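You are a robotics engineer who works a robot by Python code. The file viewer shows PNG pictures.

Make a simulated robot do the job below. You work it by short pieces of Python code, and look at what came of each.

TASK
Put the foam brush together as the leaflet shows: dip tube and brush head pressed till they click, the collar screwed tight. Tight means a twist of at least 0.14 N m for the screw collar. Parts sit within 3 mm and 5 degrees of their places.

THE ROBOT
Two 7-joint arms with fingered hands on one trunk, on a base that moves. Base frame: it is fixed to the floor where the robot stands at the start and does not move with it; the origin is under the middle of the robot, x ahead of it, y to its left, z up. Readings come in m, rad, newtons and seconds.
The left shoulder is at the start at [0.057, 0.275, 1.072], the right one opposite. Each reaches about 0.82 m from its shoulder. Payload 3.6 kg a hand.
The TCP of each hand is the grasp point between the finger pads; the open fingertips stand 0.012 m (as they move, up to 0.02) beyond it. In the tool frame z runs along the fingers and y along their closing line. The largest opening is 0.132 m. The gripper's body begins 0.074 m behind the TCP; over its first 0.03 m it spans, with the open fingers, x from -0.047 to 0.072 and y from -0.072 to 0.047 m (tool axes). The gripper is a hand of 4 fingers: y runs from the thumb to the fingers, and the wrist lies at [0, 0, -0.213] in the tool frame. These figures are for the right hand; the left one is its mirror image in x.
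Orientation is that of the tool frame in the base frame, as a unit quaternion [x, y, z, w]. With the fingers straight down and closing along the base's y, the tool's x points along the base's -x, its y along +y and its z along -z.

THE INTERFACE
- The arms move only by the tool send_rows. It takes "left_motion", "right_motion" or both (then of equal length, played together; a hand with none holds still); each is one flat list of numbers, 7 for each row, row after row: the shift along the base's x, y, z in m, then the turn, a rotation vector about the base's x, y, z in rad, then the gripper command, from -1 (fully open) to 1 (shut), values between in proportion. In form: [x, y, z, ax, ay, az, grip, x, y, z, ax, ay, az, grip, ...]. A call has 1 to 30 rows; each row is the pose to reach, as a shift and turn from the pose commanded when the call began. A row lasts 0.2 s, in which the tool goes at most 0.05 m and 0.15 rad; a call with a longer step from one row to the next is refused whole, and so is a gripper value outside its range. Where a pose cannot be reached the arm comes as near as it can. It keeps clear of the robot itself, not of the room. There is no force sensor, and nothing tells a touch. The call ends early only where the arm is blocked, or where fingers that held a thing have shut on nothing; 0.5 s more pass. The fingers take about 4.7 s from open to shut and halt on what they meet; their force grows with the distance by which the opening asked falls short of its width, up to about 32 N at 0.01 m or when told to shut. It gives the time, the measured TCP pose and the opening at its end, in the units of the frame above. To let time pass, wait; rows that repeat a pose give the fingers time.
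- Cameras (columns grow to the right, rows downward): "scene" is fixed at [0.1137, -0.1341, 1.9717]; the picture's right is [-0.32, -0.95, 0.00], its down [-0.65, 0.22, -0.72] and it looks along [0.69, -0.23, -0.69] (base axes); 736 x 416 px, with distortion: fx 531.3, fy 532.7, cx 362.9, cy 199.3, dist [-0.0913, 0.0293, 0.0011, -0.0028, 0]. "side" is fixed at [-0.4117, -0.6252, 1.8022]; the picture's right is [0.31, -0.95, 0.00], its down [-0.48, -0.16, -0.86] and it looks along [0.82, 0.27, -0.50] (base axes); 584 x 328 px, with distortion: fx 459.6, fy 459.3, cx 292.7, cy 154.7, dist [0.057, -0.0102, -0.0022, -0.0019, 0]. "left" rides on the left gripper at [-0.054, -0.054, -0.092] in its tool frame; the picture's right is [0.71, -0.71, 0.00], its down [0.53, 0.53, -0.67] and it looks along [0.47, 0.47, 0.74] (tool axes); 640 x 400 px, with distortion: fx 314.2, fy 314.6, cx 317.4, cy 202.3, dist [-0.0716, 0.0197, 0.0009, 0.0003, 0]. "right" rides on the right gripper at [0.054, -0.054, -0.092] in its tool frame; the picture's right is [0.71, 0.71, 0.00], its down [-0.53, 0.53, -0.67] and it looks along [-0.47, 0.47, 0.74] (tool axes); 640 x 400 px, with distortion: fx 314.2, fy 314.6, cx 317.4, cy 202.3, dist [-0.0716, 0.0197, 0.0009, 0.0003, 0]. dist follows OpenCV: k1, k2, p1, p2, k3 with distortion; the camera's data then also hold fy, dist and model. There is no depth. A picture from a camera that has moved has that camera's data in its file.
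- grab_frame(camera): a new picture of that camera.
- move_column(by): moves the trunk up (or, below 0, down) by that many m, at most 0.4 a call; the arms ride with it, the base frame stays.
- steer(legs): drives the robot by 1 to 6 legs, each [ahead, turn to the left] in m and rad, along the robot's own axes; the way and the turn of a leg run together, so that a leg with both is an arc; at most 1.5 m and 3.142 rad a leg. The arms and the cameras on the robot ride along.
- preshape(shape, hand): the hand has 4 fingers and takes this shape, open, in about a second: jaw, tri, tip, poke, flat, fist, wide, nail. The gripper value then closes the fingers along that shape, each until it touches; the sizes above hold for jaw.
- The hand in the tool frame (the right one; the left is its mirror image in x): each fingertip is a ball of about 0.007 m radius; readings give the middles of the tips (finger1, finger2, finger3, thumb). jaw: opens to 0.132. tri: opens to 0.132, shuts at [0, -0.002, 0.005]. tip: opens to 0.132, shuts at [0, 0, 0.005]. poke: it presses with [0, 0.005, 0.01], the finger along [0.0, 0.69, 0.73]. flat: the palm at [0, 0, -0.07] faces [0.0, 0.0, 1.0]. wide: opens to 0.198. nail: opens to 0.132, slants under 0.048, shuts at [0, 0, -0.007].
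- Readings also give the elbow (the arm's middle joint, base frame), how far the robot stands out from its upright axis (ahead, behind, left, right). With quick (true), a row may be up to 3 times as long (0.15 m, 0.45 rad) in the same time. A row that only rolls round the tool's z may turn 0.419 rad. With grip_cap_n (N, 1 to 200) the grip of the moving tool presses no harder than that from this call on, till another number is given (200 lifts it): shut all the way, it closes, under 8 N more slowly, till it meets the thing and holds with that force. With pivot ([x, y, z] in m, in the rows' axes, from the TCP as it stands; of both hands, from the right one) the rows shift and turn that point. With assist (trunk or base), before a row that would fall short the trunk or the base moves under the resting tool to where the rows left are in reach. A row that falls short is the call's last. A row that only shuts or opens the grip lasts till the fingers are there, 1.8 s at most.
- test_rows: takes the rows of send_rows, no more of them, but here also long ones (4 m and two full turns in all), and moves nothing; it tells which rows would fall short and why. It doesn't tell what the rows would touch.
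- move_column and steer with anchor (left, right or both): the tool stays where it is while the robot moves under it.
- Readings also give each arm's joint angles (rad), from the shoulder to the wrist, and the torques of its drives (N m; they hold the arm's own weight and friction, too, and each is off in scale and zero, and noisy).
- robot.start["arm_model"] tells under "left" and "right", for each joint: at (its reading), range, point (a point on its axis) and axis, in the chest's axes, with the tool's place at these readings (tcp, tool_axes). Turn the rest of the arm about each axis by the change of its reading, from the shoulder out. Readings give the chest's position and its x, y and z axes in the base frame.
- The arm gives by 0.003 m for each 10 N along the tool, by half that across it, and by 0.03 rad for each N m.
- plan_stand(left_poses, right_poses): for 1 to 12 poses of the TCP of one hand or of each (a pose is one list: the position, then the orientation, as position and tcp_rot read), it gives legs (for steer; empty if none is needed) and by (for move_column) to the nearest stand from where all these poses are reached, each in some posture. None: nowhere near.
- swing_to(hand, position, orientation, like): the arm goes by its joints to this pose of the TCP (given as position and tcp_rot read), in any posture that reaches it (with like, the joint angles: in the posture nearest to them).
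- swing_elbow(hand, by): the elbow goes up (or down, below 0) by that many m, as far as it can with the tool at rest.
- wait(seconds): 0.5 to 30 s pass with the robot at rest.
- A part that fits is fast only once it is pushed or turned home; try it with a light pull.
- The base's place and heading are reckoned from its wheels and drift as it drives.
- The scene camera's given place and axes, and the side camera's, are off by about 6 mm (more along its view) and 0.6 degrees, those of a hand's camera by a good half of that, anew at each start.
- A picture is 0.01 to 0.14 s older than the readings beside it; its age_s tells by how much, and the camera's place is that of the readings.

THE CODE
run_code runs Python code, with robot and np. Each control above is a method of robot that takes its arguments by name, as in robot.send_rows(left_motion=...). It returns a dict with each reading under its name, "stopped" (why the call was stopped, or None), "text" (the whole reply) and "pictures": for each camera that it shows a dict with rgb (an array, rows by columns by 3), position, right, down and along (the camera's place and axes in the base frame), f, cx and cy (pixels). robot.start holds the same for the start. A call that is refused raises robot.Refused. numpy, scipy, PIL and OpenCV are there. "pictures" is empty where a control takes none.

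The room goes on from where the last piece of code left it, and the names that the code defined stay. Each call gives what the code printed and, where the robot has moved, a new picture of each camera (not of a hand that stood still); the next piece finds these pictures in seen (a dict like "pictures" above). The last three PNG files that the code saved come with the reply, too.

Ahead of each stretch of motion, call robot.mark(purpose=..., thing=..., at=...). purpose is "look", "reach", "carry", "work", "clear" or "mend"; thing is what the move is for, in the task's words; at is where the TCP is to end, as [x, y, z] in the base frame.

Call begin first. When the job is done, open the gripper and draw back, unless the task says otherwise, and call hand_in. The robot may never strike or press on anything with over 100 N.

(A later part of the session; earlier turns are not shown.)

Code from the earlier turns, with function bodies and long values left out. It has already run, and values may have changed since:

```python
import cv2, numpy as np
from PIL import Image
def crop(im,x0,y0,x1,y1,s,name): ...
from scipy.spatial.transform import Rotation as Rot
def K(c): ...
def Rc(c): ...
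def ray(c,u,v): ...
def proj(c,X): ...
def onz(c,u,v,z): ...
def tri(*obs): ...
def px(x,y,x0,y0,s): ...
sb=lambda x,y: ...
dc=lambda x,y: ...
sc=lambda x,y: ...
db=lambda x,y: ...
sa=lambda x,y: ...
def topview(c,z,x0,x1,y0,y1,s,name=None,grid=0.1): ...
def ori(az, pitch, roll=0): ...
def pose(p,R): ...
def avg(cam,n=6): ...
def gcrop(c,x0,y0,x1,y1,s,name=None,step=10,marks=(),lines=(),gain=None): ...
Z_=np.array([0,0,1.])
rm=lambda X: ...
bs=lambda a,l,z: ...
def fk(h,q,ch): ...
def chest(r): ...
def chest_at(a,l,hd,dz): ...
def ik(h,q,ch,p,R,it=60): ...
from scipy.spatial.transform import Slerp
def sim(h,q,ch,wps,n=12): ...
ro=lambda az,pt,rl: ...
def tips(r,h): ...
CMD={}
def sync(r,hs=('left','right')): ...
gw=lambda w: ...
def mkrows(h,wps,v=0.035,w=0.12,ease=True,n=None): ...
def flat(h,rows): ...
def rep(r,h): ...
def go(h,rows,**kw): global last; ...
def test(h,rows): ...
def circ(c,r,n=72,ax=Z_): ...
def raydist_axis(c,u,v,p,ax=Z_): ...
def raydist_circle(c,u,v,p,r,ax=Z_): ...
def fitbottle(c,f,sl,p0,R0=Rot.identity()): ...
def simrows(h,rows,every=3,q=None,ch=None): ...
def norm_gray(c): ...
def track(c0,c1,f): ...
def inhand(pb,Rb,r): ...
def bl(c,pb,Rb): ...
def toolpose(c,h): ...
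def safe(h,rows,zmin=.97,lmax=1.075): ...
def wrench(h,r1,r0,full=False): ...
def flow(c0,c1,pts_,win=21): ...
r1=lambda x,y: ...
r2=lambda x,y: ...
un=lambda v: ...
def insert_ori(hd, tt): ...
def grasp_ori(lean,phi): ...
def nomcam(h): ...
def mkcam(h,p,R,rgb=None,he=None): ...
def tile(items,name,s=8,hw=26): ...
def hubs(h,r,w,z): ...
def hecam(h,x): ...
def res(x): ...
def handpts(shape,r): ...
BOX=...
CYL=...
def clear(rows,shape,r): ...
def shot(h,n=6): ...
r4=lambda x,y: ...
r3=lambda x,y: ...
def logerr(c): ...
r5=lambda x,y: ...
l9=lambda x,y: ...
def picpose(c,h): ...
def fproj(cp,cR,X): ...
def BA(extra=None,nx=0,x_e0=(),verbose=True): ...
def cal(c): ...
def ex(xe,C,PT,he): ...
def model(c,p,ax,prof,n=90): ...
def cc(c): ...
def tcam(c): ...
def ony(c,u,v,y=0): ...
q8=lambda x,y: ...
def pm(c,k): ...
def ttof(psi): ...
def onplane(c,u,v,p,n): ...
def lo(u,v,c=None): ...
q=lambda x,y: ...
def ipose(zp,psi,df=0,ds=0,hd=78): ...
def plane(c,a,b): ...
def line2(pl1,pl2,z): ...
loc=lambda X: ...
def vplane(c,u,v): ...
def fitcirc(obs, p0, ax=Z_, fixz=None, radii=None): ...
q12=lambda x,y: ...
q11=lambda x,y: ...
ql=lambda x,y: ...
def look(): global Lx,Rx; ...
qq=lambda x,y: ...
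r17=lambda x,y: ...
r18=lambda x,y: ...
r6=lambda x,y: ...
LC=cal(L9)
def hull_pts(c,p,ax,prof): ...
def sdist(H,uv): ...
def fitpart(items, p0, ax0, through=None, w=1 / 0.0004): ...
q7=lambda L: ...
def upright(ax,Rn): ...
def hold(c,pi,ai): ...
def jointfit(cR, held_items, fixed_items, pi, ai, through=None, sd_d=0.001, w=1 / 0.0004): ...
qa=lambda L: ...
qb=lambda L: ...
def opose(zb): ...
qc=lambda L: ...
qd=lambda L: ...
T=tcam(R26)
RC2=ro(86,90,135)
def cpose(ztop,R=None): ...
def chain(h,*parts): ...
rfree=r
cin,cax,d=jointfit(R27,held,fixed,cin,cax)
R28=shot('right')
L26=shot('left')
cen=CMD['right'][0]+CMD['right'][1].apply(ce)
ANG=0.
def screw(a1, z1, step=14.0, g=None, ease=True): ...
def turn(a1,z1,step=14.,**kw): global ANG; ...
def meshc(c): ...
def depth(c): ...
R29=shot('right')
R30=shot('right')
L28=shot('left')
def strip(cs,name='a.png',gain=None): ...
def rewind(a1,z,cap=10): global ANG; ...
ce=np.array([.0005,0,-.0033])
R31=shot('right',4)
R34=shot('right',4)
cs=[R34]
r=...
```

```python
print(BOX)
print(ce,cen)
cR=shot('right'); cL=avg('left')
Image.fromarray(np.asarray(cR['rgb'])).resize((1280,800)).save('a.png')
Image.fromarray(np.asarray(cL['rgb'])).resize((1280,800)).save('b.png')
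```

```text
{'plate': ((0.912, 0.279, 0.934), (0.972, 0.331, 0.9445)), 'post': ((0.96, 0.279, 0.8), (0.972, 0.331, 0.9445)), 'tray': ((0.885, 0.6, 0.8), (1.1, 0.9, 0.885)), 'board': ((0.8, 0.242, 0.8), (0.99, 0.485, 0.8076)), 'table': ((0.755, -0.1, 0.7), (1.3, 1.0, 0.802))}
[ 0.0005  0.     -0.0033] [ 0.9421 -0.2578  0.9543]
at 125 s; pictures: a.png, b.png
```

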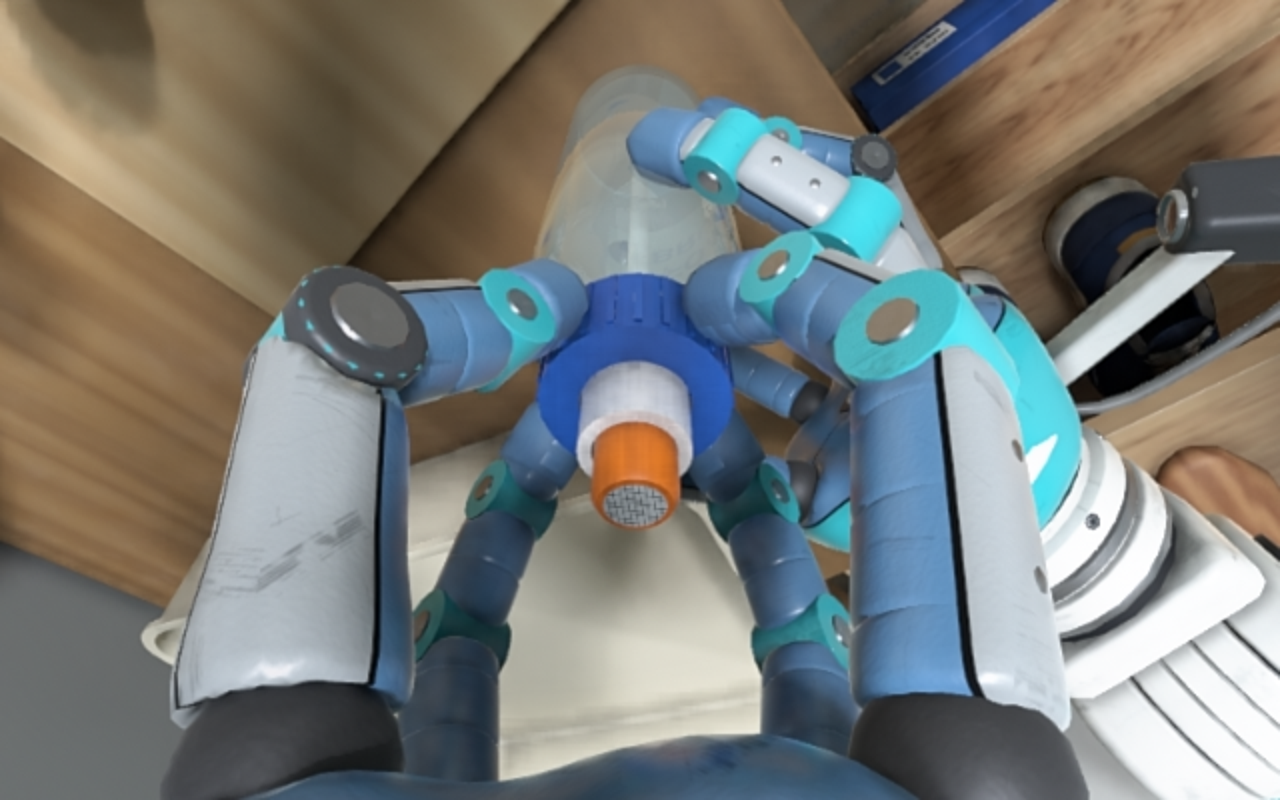

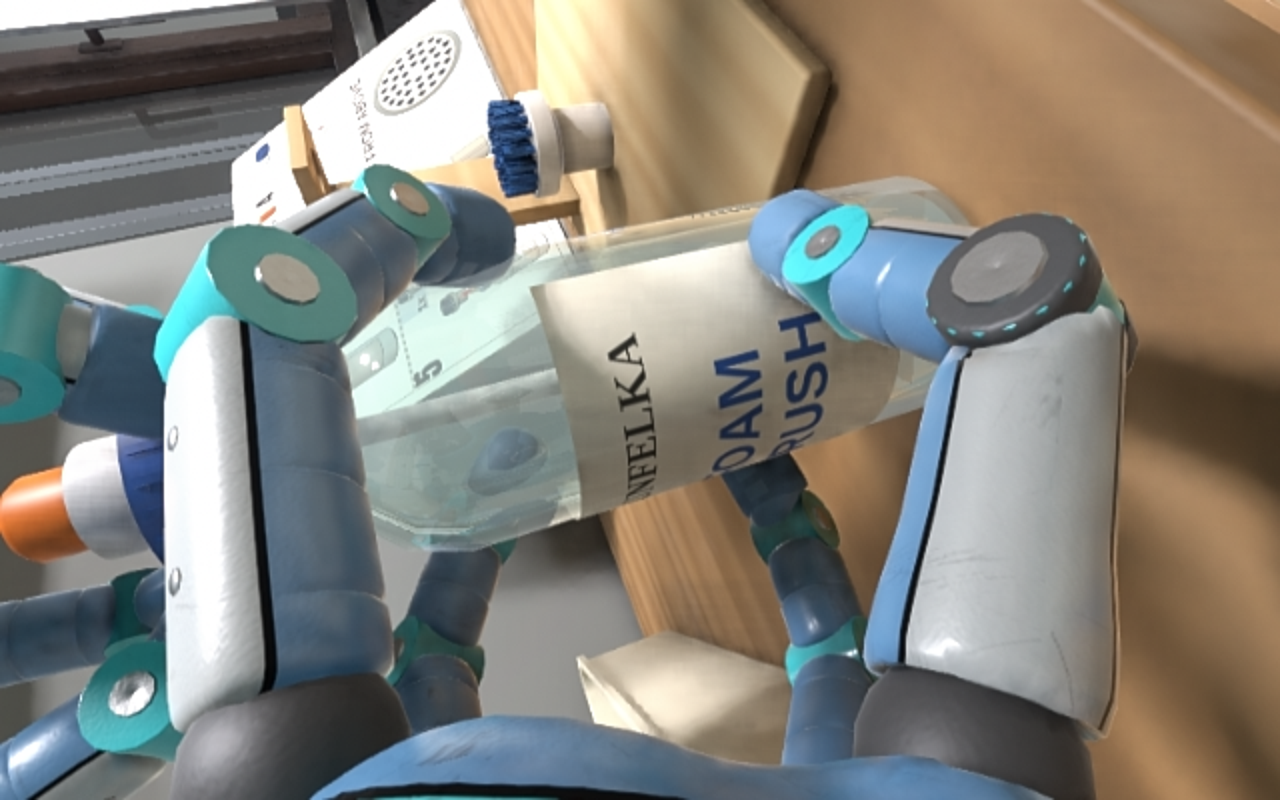

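```python
robot.mark(purpose='work',thing='screw collar',at=[float(x) for x in CMD['right'][0]])
r=rewind(-14,.9457,cap=10)
s0=shot('right'); L0_=avg('left')
r=turn(96,.9447,step=16)
s1=shot('right'); L1_=avg('left')
strip([s0,s1])
print(flow(L26,L1_,[(370,200),(315,195)]))
```

```text
right t 130.9 stop None pos [0.821  0.5278 0.942 ] err mm [-1.3  0.4 -0.4] rot err [ 0.1   0.13 -0.03] w 0.0301 
   q [1.674, 0.19, -1.361, 1.328, -1.51, 1.485, -2.766] elbow [0.728 0.253 1.179] chest [0.408 0.502 1.149]
  !! ["right joints allow a turn about the tool's z of: [5.76, -0.175]"]
   dtau [ 0.13  0.08  0.03  0.3  -0.03 -0.05  0.03] F on hand [-0.1 -0.2 -0.1] 
   tau7 -0.17 [[0.022, 0.0003, 0.0054], [0.0003, 0.0207, 0.0054], [-0.0209, 0.0001, 0.0043], [0.0003, -0.0193, 0.0045]]
right t 133.0 stop None pos [0.8208 0.5291 0.9413] err mm [-0.8  1.8 -0.1] rot err [ 0.18  0.31 -0.1 ] w 0.0302 
   q [1.702, 0.195, -1.4, 1.328, -1.47, 1.452, -0.848] elbow [0.726 0.256 1.189] chest [0.409 0.502 1.149]
  !! ["right joints allow a turn about the tool's z of: [3.84, -2.094]"]
   dtau [ 0.29  1.    0.5  -0.35  0.01  0.13  0.07] F on hand [-0.   0.7 -1.9] 
   tau7 -0.13 free -0.2 [[0.022, 0.0003, 0.0054], [0.0003, 0.0207, 0.0054], [-0.0209, 0.0001, 0.0043], [0.0003, -0.0193, 0.0045]]
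   dtau [ 0.49  0.53 -0.17  0.32  0.06  0.12 -0.01] F on hand [-0.3 -1.8 -1.7] [-0.33 -0.34  0.68]
[[-0.3456  0.4948]
 [-0.2886  0.439 ]]
at 133 s; pictures: scene, right, side, a.png
```

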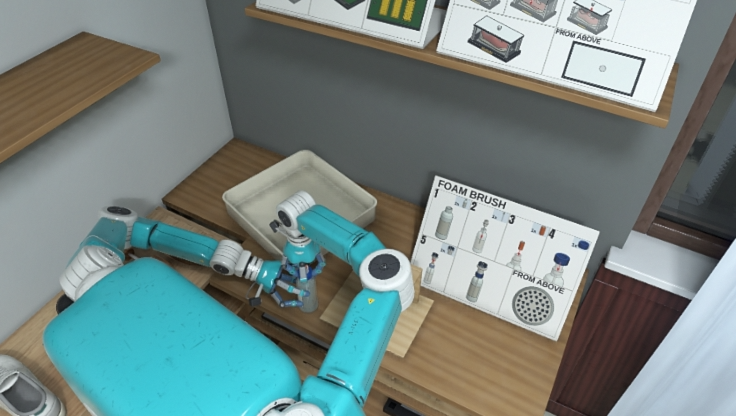

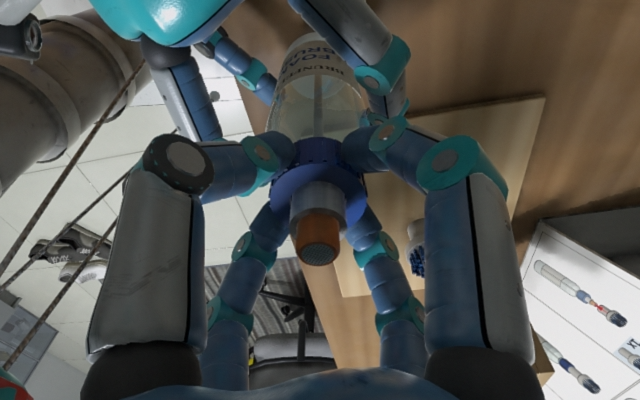

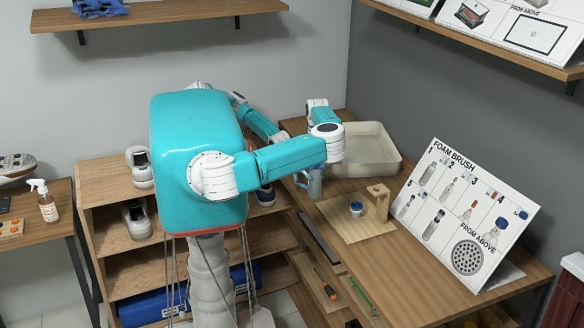

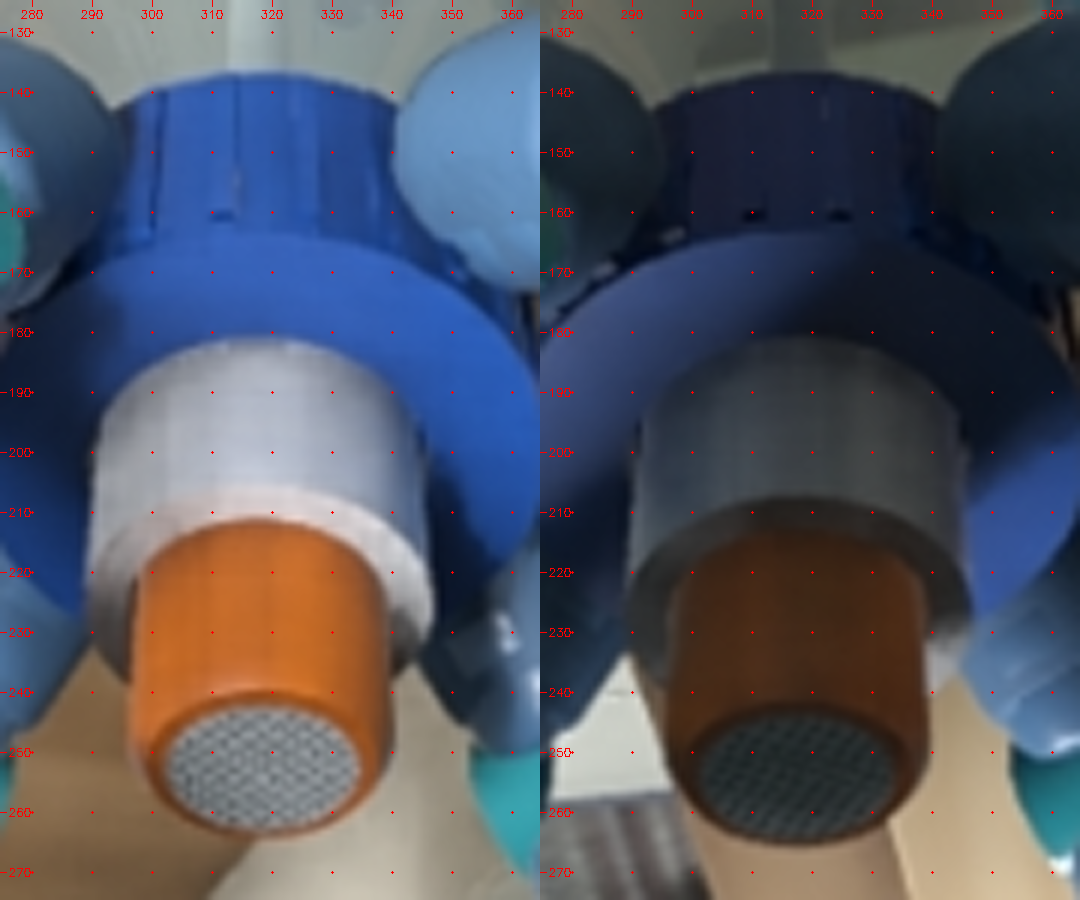

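```python
r=turn(141,.9443,step=10)
s2=shot('right'); L2_=avg('left')
strip([s1,s2],gain=(0,130))
print(flow(L26,L2_,[(370,200),(315,195)]))
```

```text
right t 134.7 stop None pos [0.8194 0.5295 0.9424] err mm [-2.1  1.8  1.4] rot err [0.07 0.15 0.93] w 0.0299 
   q [1.717, 0.197, -1.422, 1.33, -1.449, 1.433, -0.077] elbow [0.728 0.256 1.192] chest [0.408 0.502 1.149]
  !! ["right joints allow a turn about the tool's z of: [3.142, -2.793]"]
   dtau [ 0.53  1.51 -0.92 -1.27 -0.44  0.19  0.34] F on hand [-2.2  1.6  0.1] 
   tau7 0.14 free -0.2 [[0.0231, 0.0001, 0.0048], [-0.0002, 0.0221, 0.0063], [-0.0177, 0.0004, 0.0027], [0.0003, -0.0193, 0.0045]]
   dtau [ 0.12  0.43 -0.37  0.72  0.12  0.21  0.12] F on hand [ 2.3 -1.5 -2.3] [-0.52 -0.2  -0.13]
[[-0.7931  2.3147]
 [-0.1402  2.9033]]
at 135 s; pictures: scene, right, side, a.png
```

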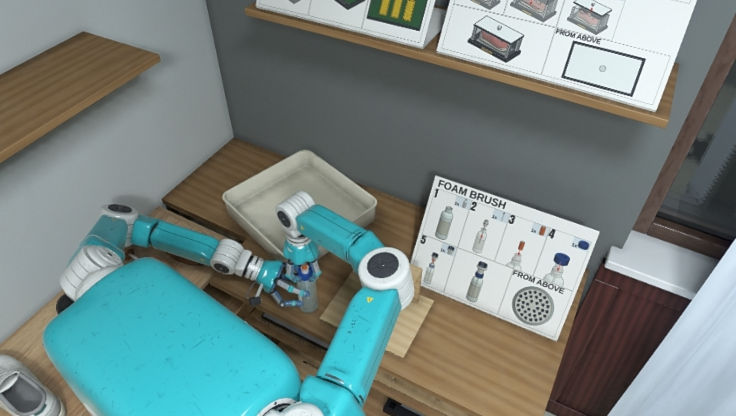

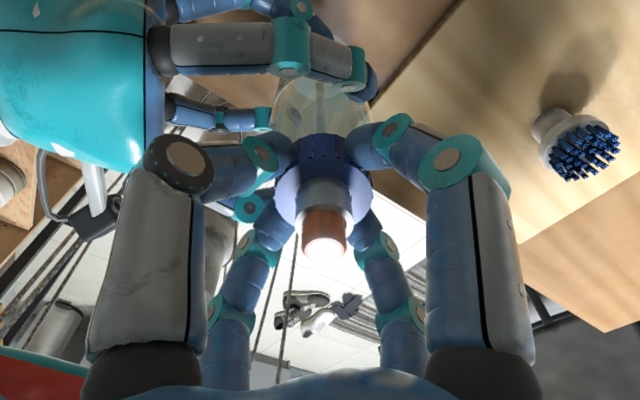

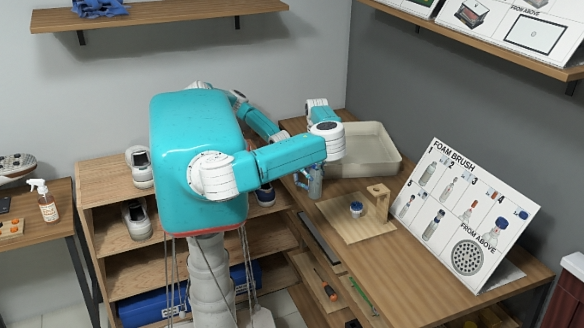

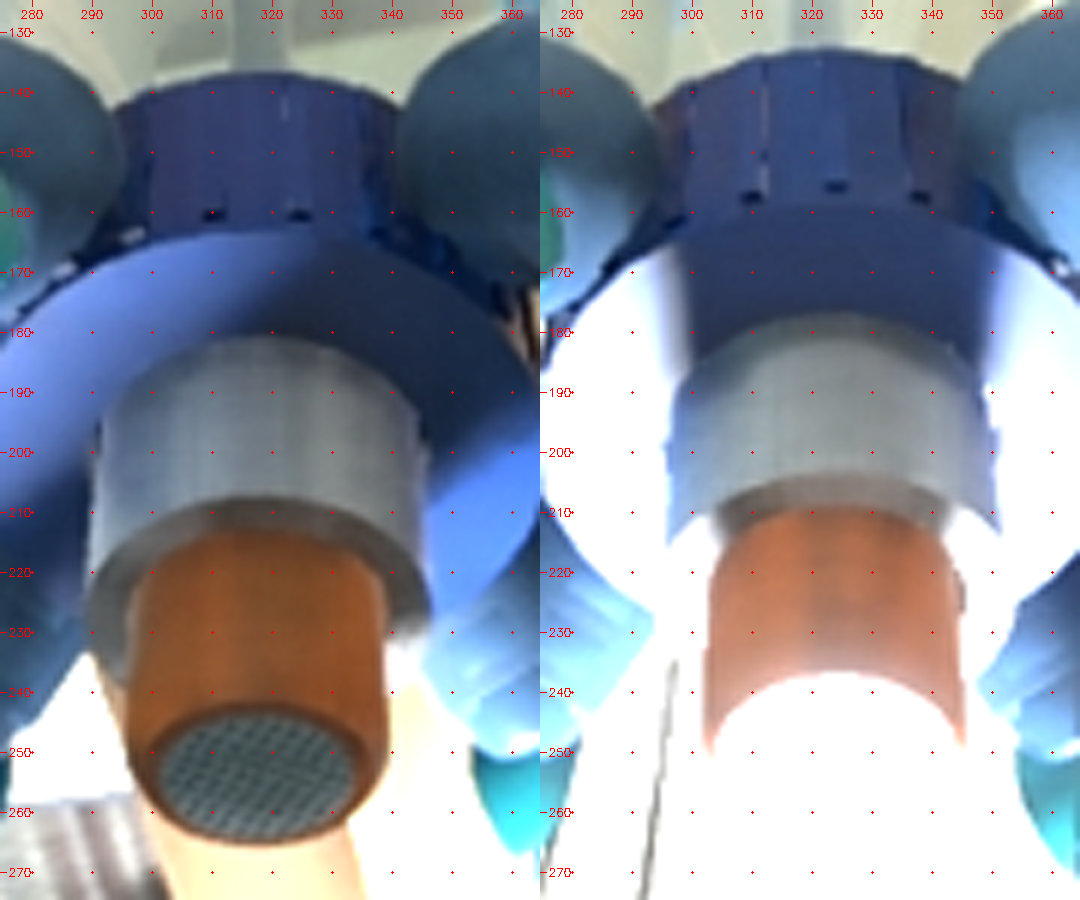

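```python
ts=[]
for i in range(8):
    g=robot.grab_frame(camera='right')
    if 'right_joint torques' in g: ts.append(g['right_joint torques'][6])
print(ts, [k for k in g])
c2=cc(s2)
B0=bs(.8985,.3575,.8076)
BR=[(0,.0132),(.025,.0132),(.025,.0215),(.0335,.0215),(.048,.019)]
gcrop(c2,515,90,635,200,10,'a.png',lines=model(c2,B0,Z_,BR))
LCi=dict(LC);LCi['rgb']=L2_['rgb']
gcrop(LCi,230,30,320,110,12,'b.png',lines=model(LCi,B0,Z_,BR))
sd=avg('side')
gcrop(sd,290,150,410,250,10,'c.png',lines=model(sd,B0,Z_,BR))
```

```text
[] ['stopped', 'text', 'taken', 'pictures']
at 135 s; pictures: a.png, b.png, c.png
```

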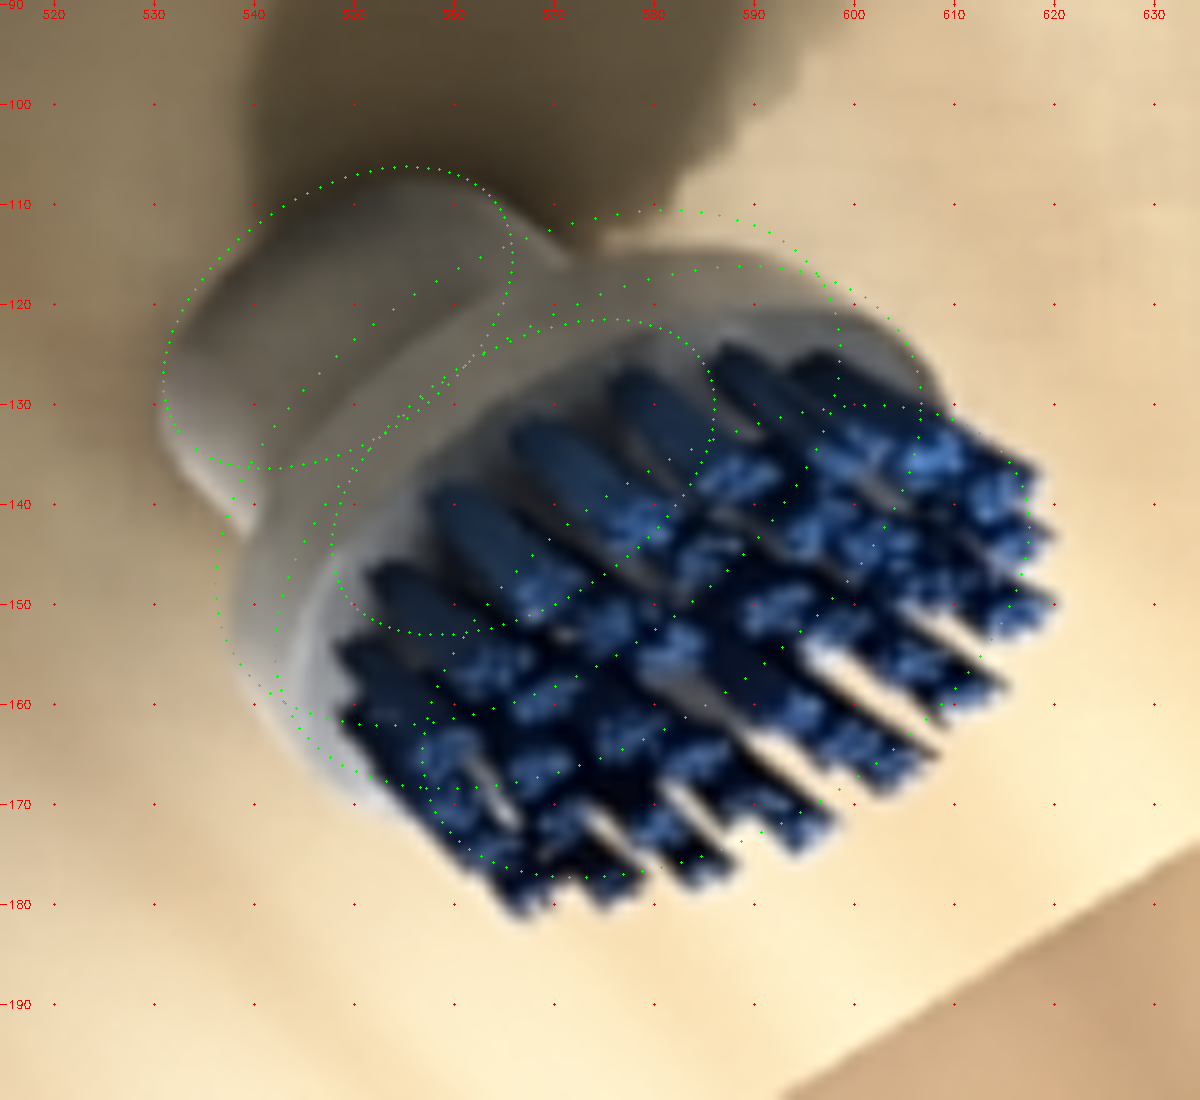

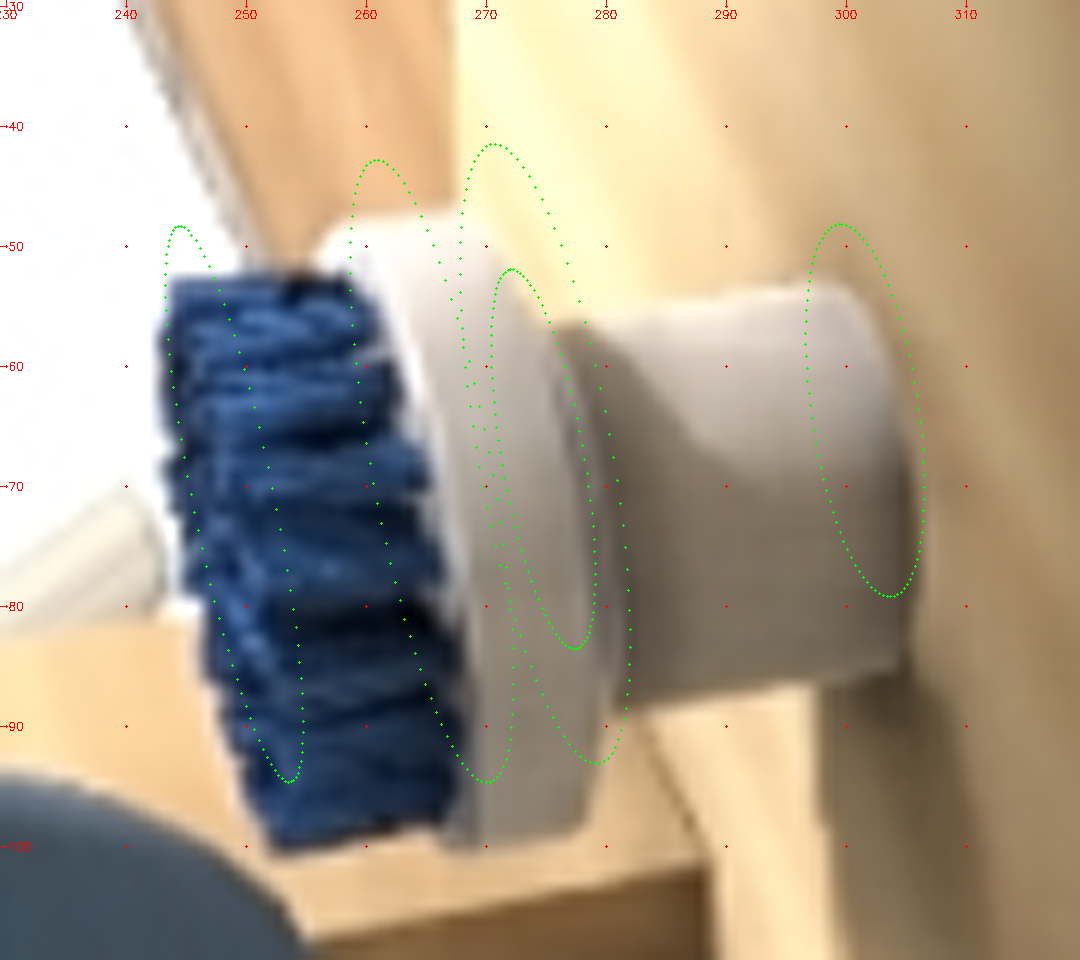

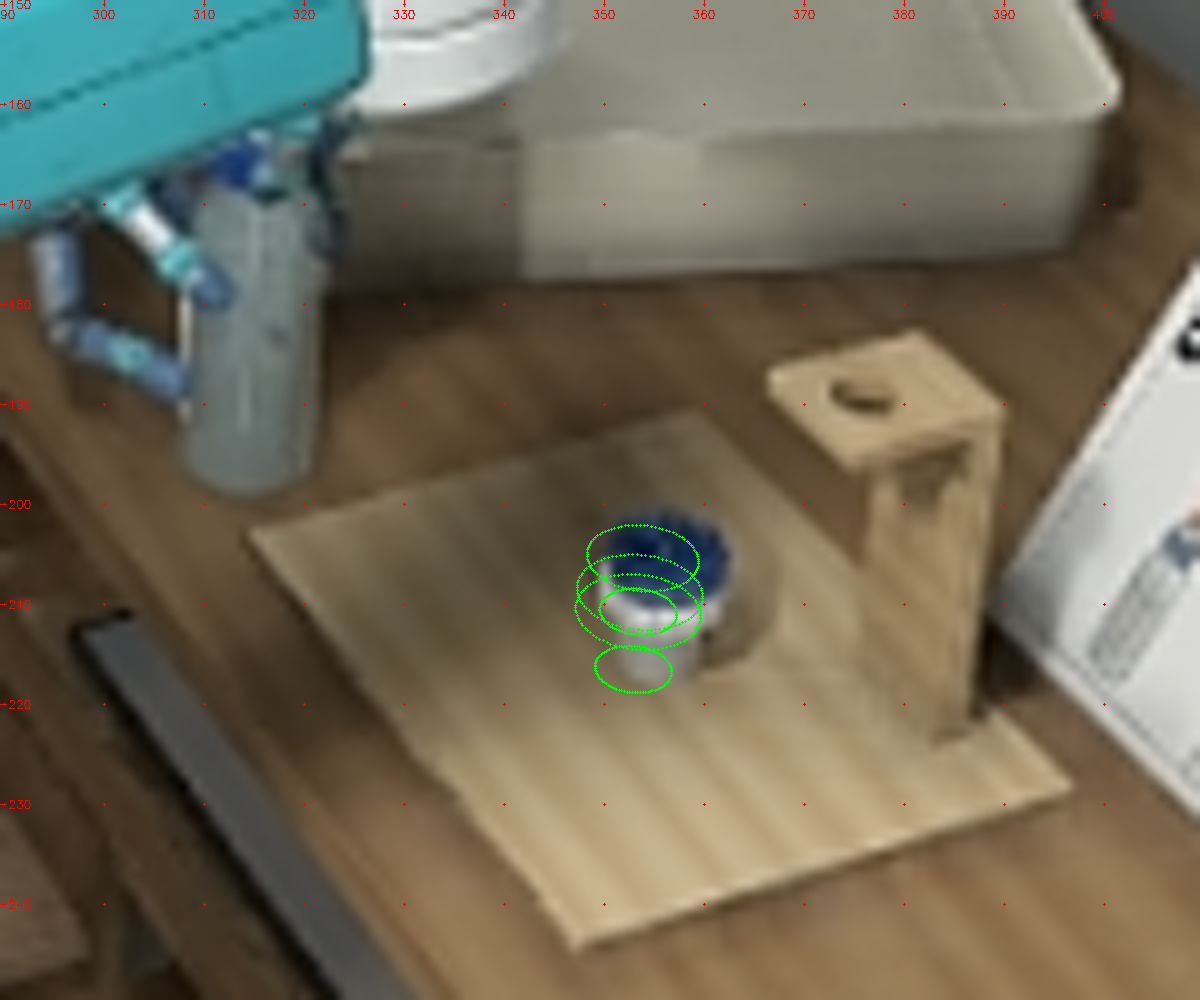

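```python
print('left cam bg flow',flow(L0_,L2_,[(275,75),(410,40),(210,35)]))
print([j['range'] for j in robot.start['arm_model']['right']['joints']] if 'joints' in robot.start['arm_model']['right'] else robot.start['arm_model']['right'])
print('left cam',rm(np.array(LC['position'])))
cd=rm(RC2.apply([1,-1,0]));print('cam az RC2',np.degrees(np.arctan2(cd[1],cd[0])))
AZ0=np.degrees(np.arctan2(cd[1],cd[0]))
def lean(camaz,leanaz,th):
    R=Rot.from_euler('z',camaz-AZ0,degrees=True)*RC2
    d=bs(np.cos(np.radians(leanaz)),np.sin(np.radians(leanaz)),0)
    return Rot.from_rotvec(np.cross(Z_,d)*np.radians(th))*R
_hp=handpts
def handpts(shape,r):
    o=list(_hp(shape,r))
    for z in np.arange(-.076,-.116,-.006):
        for t in np.linspace(0,2*np.pi,48,endpoint=False):o.append([.043*np.cos(t),.043*np.sin(t),z,.001])
    return np.array(o)
CYL.pop('collar',None);CYL['collar']=[CYL['neck'][0],.018,.92,.945];CYL['neck'][1]=.01;CYL['brush']=[(.8985,.3575),.0215,.81,.857]
for camaz in (117,27):
  for th in (11,13,15):
    R=lean(camaz,117,th);p=B0+Z_*.0305-R.apply([0,0,.005])
    print(camaz,th,rm(R.apply([0,0,-1])).round(2));clear([(p,R,0)],'jaw',.037);simrows('right',mkrows('right',[(p,R,0)]),every=100)
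```

```text
left cam bg flow [[-0.124   3.6119]
 [-0.2807  2.1441]
 [-0.5385  4.4609]]
{'at': [1.8668, 1.28491, -1.02974, 1.77832, -1.0554, 1.98514, 2.63405], 'range': [[-1.15192, 2.96706], [-0.40143, 2.56563], [-2.56563, 2.56563], [0.03491, 2.51327], [-2.86234, 2.86234], [-2.00713, 2.00713], [-3.00197, 3.00197]], 'point': [[0.0189, -0.2146, 0.0014], [0.0381, -0.2749, 0.0263], [0.0876, -0.345, 0.0638], [0.2185, -0.4892, 0.1668], [0.2748, -0.4328, 0.2216], [0.3555, -0.2762, 0.307], [0.3598, -0.2762, 0.2522]], 'axis': [[-0.0003, -0.9553, 0.2955], [0.2925, -0.2827, -0.9135], [0.5285, -0.7484, 0.4008], [-0.6612, -0.0667, 0.7473], [0.4122, 0.8, 0.4361], [-0.8713, 0.486, -0.068], [0.0779, 0.0, -0.997]], 'slides': [False, False, False, False, False, False, False], 'tcp': [0.3721, -0.2762, 0.0947], 'tool_axes': [[-0.997, 0.0, -0.0779], [0.0, 1.0, 0.0], [0.0779, 0.0, -0.997]]}
left cam [0.7233 0.5902 0.9004]
cam az RC2 176.00000000000003
117 11 [-0.09  0.17  0.98]
clear mm {'plate': (3.7, 0, 174), 'post': (11.8, 0, 35), 'board': (18.5, 0, 0), 'table': (24.1, 0, 0), 'brush': (8.2, 0, 24), 'bottle': (38.5, 0, 107), 'neck': (52.1, 0, 107), 'collar': (44.1, 0, 107)}
14 [0.898 0.358 0.843] [ 1.53  0.42 -1.62  1.32 -1.67  1.33 -1.72] e 0.000 elb [0.722 0.172 1.149] wr [0.879 0.395 1.052]
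117 13 [-0.1   0.2   0.97]
clear mm {'plate': (6.6, 0, 174), 'post': (13.6, 0, 35), 'board': (17.6, 0, 0), 'table': (23.2, 0, 0), 'brush': (8.0, 0, 0), 'bottle': (34.9, 0, 107), 'neck': (49.1, 0, 107), 'collar': (41.1, 0, 107)}
14 [0.898 0.359 0.843] [ 1.55  0.41 -1.64  1.32 -1.69  1.34 -1.69] e 0.000 elb [0.723 0.177 1.151] wr [0.876 0.401 1.05 ]
117 15 [-0.12  0.23  0.97]
clear mm {'plate': (9.7, 0, 174), 'post': (15.4, 0, 35), 'board': (16.7, 0, 0), 'table': (22.3, 0, 0), 'brush': (7.9, 0, 72), 'bottle': (31.6, 0, 107), 'neck': (46.3, 0, 107), 'collar': (38.3, 0, 107)}
14 [0.898 0.359 0.843] [ 1.56  0.39 -1.66  1.32 -1.7   1.35 -1.67] e 0.000 elb [0.724 0.183 1.153] wr [0.873 0.408 1.049]
27 11 [-0.09  0.17  0.98]
clear mm {'plate': (3.7, 0, 162), 'post': (11.8, 0, 11), 'board': (18.5, 0, 48), 'table': (24.1, 0, 48), 'brush': (8.2, 0, 0)}
13 [0.898 0.358 0.843] [ 1.54  0.42 -1.64  1.32 -1.66  1.32 -0.14] e 0.000 elb [0.723 0.173 1.152] wr [0.88  0.395 1.052]
27 13 [-0.1   0.2   0.97]
clear mm {'plate': (6.6, 0, 162), 'post': (13.6, 0, 11), 'board': (17.6, 0, 48), 'table': (23.2, 0, 48), 'brush': (8.0, 0, 48)}
13 [0.898 0.359 0.843] [ 1.56  0.41 -1.65  1.32 -1.67  1.33 -0.12] e 0.000 elb [0.724 0.178 1.154] wr [0.876 0.401 1.05 ]
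27 15 [-0.12  0.23  0.97]
clear mm {'plate': (9.7, 0, 162), 'post': (15.4, 0, 11), 'board': (16.7, 0, 48), 'table': (22.3, 0, 48), 'brush': (7.9, 0, 48)}
13 [0.898 0.359 0.843] [ 1.57  0.39 -1.67  1.32 -1.69  1.34 -0.1 ] e 0.000 elb [0.724 0.183 1.155] wr [0.873 0.408 1.049]
at 135 s; pictures: none, as the robot has not moved
```

```python
RB=lean(27,117,13);zB=RB.apply([0,0,1]);pB=B0+Z_*.0305-zB*.005
p,R,_=CMD['right'];g=gw(.06)
keep=list(CMD['right']);CMD['right'][2]=g
rows=[(p,R,g)]+mkrows('right',[(p+Z_*.045,R,g),(bs(.838,.485,1.004),Slerp([0,1],Rot.concatenate([R,RB]))(.3),g),(bs(.866,.422,.985),Slerp([0,1],Rot.concatenate([R,RB]))(.8),g),(pB-zB*.075+bs(-.003,.006,0),RB,g),(pB-zB*.04,RB,g)],v=.028)
CMD['right']=keep
print(len(rows));clear(rows,'jaw',.037);simrows('right',rows,every=2)
clear(rows[3:],'jaw',.037)
clear([(pB-zB*s,RB,0) for s in np.linspace(.04,0,9)],'jaw',.037)
print(test('right',rows))
```

```text
14
clear mm {'plate': (17.6, 13, 11), 'post': (22.5, 13, 11), 'board': (56.6, 13, 48), 'brush': (19.0, 13, 72), 'bottle': (19.5, 0, 72), 'neck': (19.2, 0, 72), 'collar': (11.2, 0, 72)}
1 [0.821 0.528 0.952] [ 1.73  0.21 -1.41  1.33 -1.44  1.45 -0.07] e 0.000 elb [0.724 0.257 1.197] wr [0.821 0.528 1.165]
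3 [0.822 0.526 0.99 ] [ 1.79  0.23 -1.37  1.33 -1.39  1.51 -0.07] e 0.000 elb [0.722 0.256 1.219] wr [0.821 0.528 1.203]
5 [0.842 0.476 1.003] [ 1.8   0.34 -1.4   1.39 -1.41  1.55 -0.07] e 0.000 elb [0.721 0.225 1.232] wr [0.833 0.491 1.216]
7 [0.863 0.429 0.989] [ 1.78  0.41 -1.45  1.42 -1.47  1.55 -0.07] e 0.000 elb [0.721 0.201 1.23 ] wr [0.846 0.46  1.199]
9 [0.878 0.398 0.956] [ 1.72  0.44 -1.51  1.42 -1.53  1.51 -0.08] e 0.000 elb [0.722 0.186 1.214] wr [0.858 0.437 1.164]
11 [0.889 0.376 0.908] [ 1.65  0.44 -1.57  1.4  -1.61  1.44 -0.09] e 0.000 elb [0.723 0.178 1.189] wr [0.867 0.418 1.115]
13 [0.894 0.367 0.882] [ 1.61  0.43 -1.6   1.37 -1.64  1.4  -0.1 ] e 0.000 elb [0.724 0.175 1.174] wr [0.872 0.409 1.089]
clear mm {'plate': (17.6, 10, 11), 'post': (22.5, 10, 11), 'board': (56.6, 10, 48), 'brush': (19.0, 10, 72), 'neck': (19.9, 1, 72), 'collar': (36.3, 0, 72)}
clear mm {'plate': (6.6, 7, 114), 'post': (13.6, 8, 11), 'board': (17.6, 8, 48), 'table': (23.2, 8, 48), 'brush': (5.9, 5, 0)}
14 rows: every row is in reach
right fingertips at the last pose, as now bent (base frame): [[0.88, -0.44, 0.88], [0.85, -0.428, 0.879], [0.863, -0.403, 0.876], [0.888, -0.412, 0.874]]
None
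at 135 s; pictures: scene, side
```

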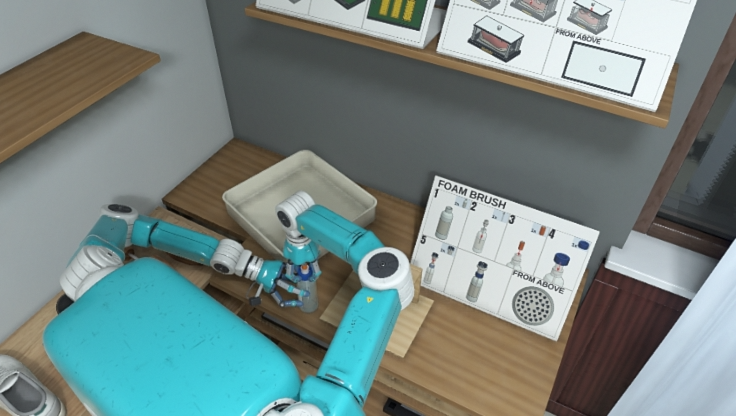

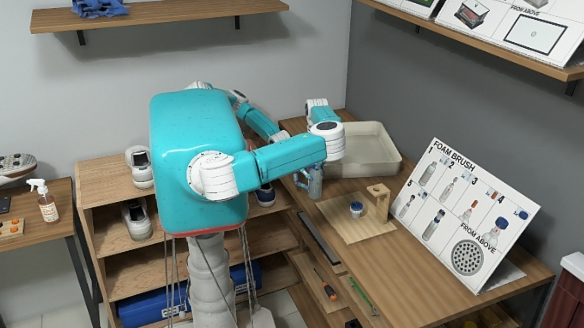

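```python
p,R,_=CMD['right'];g0=gw(.045);g=gw(.06)
SLp=Slerp([0,1],Rot.concatenate([R,RB]))
robot.mark(purpose='clear',thing='screw collar',at=[float(x) for x in p])
r=go('right',[(p,R,g0)]);print('tau7 after release',r['right_joint torques'][6]);rrel=r
s3=shot('right');L3_=avg('left')
robot.mark(purpose='reach',thing='brush head',at=[float(x) for x in pB])
rows=mkrows('right',[(p+Z_*.045,R,g0),(bs(.838,.485,1.004),SLp(.3),(g+g0)/2),(bs(.866,.422,.985),SLp(.8),g),(pB-zB*.075+bs(-.003,.006,0),RB,g),(pB-zB*.04,RB,g)],v=.028)
r=go('right',rows)
b0=shot('right');L4_=avg('left')
c=cc(b0)
lo,hi=BOX['plate']
edge=lambda P,Q:proj(c,np.array([bs(*(np.array(P)*(1-s)+np.array(Q)*s)) for s in np.linspace(0,1,40)]))
E=[edge((lo[0],hi[1],z),(hi[0],hi[1],z)) for z in (lo[2],hi[2])]+[edge((lo[0],hi[1],z),(lo[0],lo[1],z)) for z in (lo[2],hi[2])]
gcrop(c,0,0,640,400,2,'a.png',50,lines=E+model(c,B0,Z_,BR))
gcrop(c,265,70,375,190,9,'b.png',lines=model(c,B0,Z_,BR))
Image.fromarray(np.asarray(L4_['rgb'])).resize((1280,800)).save('c.png')
print(flow(L26,L4_,[(370,200),(315,195),(410,40)]))
```

```text
right t 136.2 stop None pos [0.8216 0.5272 0.9404] err mm [ 0.2 -0.5 -0.6] rot err [0.03 0.25 0.  ] w 0.0443 
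   q [1.717, 0.199, -1.422, 1.33, -1.449, 1.433, -0.066] elbow [0.726 0.254 1.193] chest [0.408 0.502 1.149]
  !! ["right joints allow a turn about the tool's z of: [3.142, -2.793]"]
tau7 after release -0.2
right t 139.3 stop None pos [0.8939 0.367  0.8815] err mm [-0.   0.5 -0.4] rot err [0.17 0.13 0.15] w 0.0588 
   q [1.606, 0.435, -1.593, 1.382, -1.644, 1.405, -0.098] elbow [0.723 0.173 1.174] chest [0.408 0.502 1.149]
  !! ["right joints allow a turn about the tool's z of: [3.142, -2.793]"]
[[-0.4597  0.6299]
 [ 0.2786  1.2941]
 [-0.2776  0.444 ]]
at 139 s; pictures: scene, right, side, a.png, b.png, c.png
```

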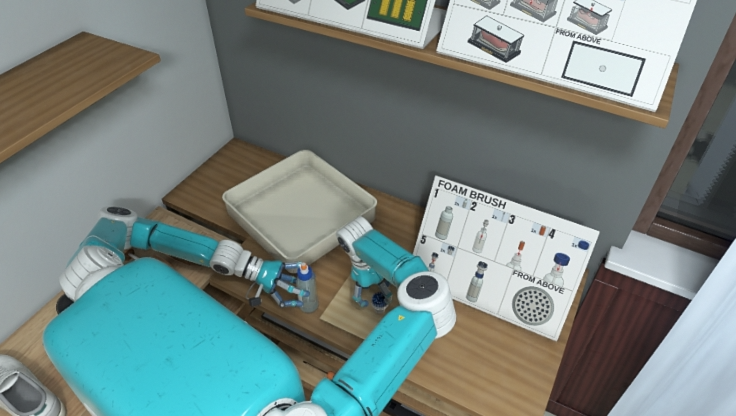

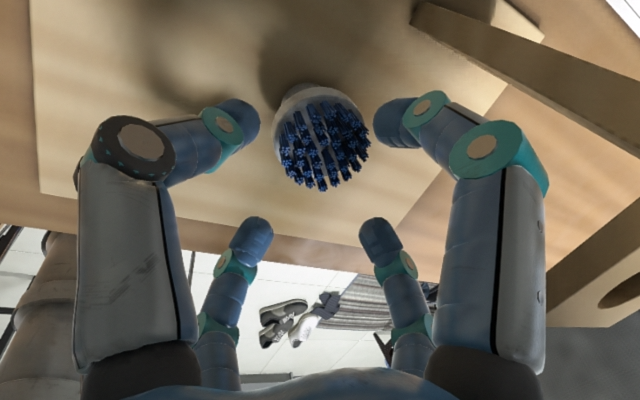

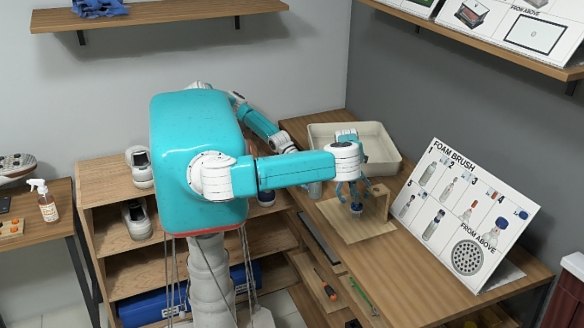

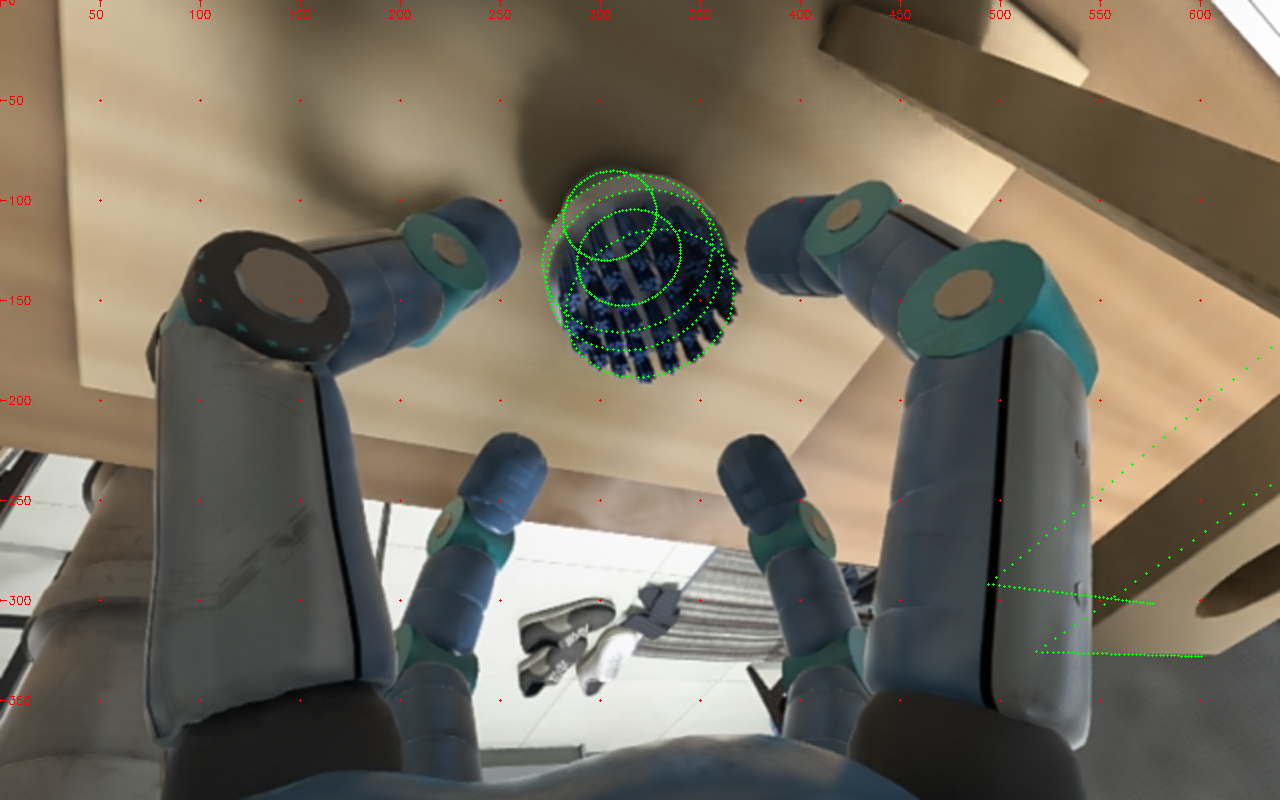

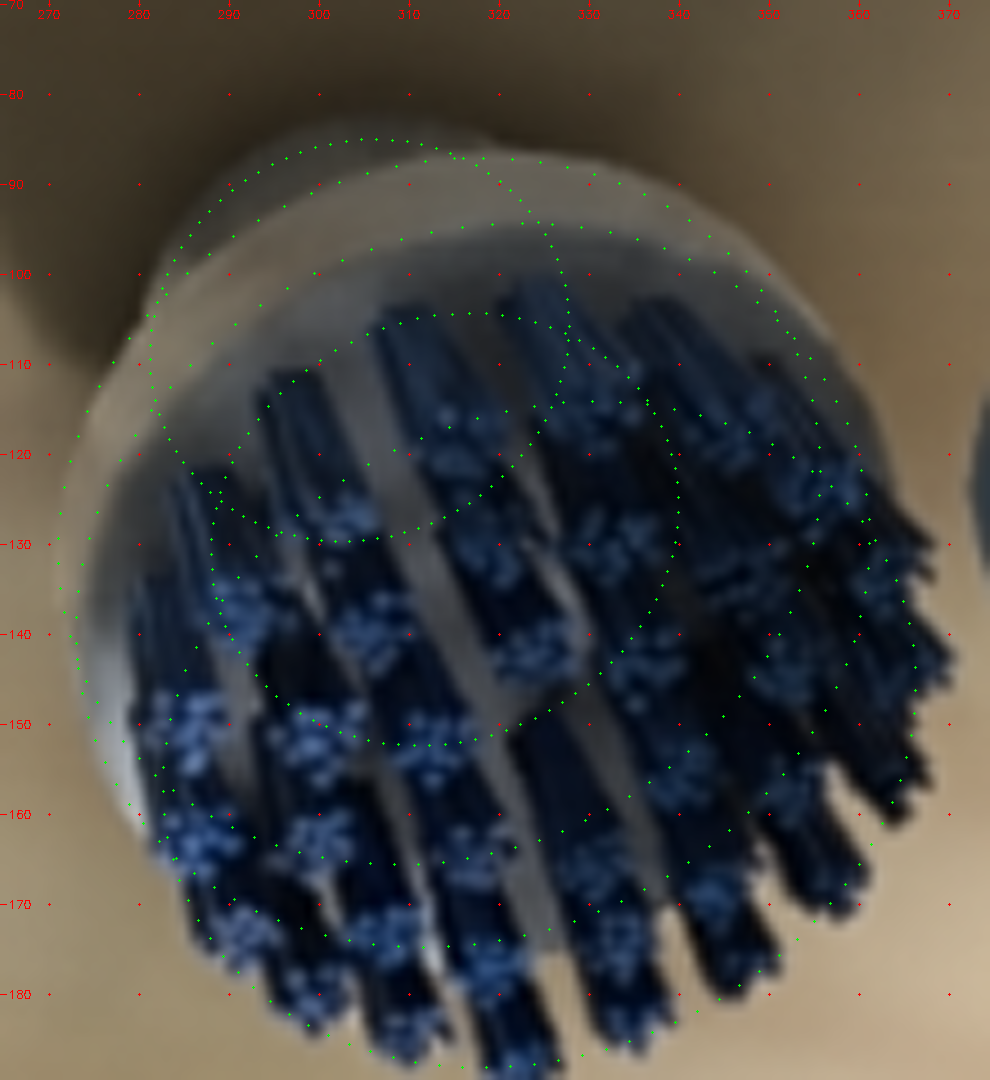

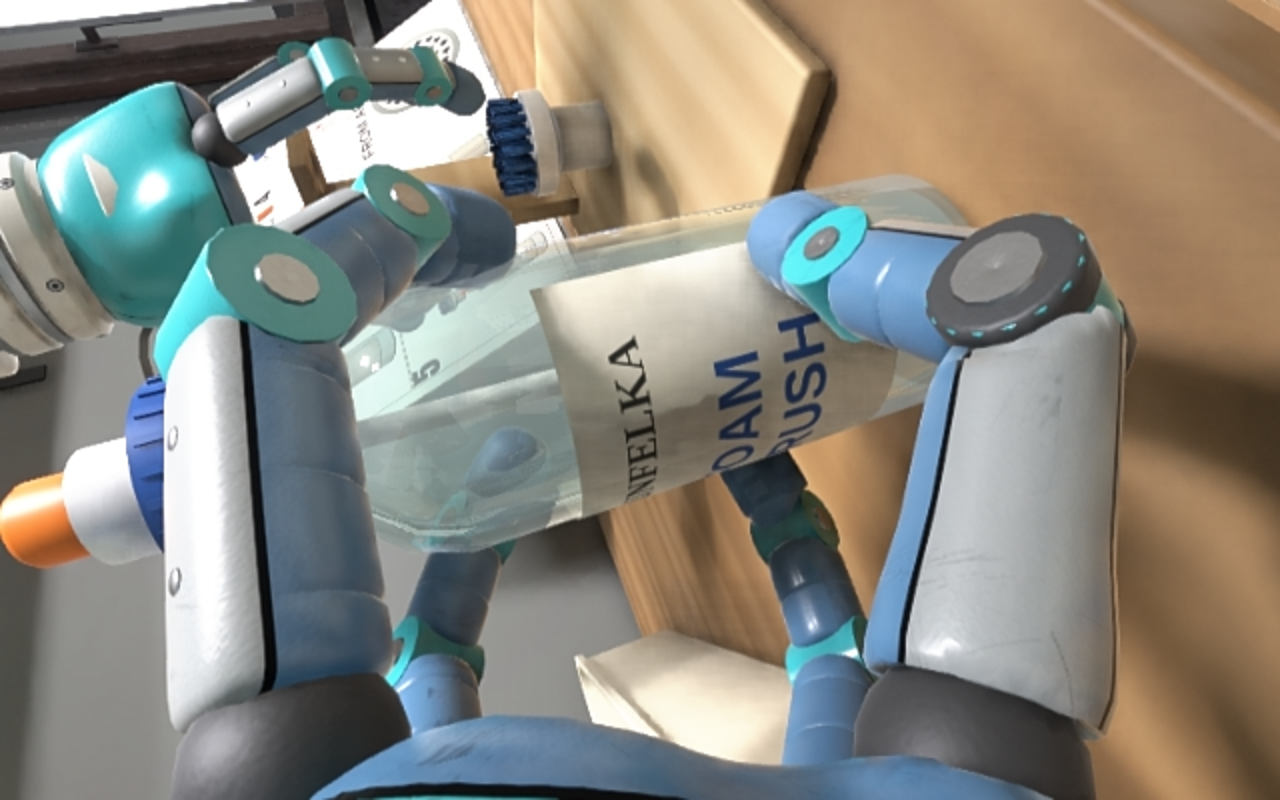

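```python
LCi=dict(LC);LCi['rgb']=L4_['rgb']
p,R,_=CMD['right']
gcrop(LCi,0,10,320,180,5,'a.png',20,lines=model(LCi,p,zB,[(-.076,.044),(-.09,.044),(-.11,.044)])+model(LCi,B0,Z_,BR))
gcrop(LCi,230,30,320,110,12,'b.png',lines=model(LCi,B0,Z_,BR))
gcrop(c,265,70,375,170,10,'c.png',gain=(15,130))
for uv in [(548,312),(639,248),(548,326.5),(607,327.5)]: print(rm(onz(c,uv,.9445)))
```

```text
Traceback (most recent call last):
  File "code87", line 6, in <module>
    for uv in [(548,312),(639,248),(548,326.5),(607,327.5)]: print(rm(onz(c,uv,.9445)))
                                                                      ~~~^^^^^^^^^^^^
TypeError: onz() missing 1 required positional argument: 'z'
at 139 s; pictures: a.png, b.png, c.png
```

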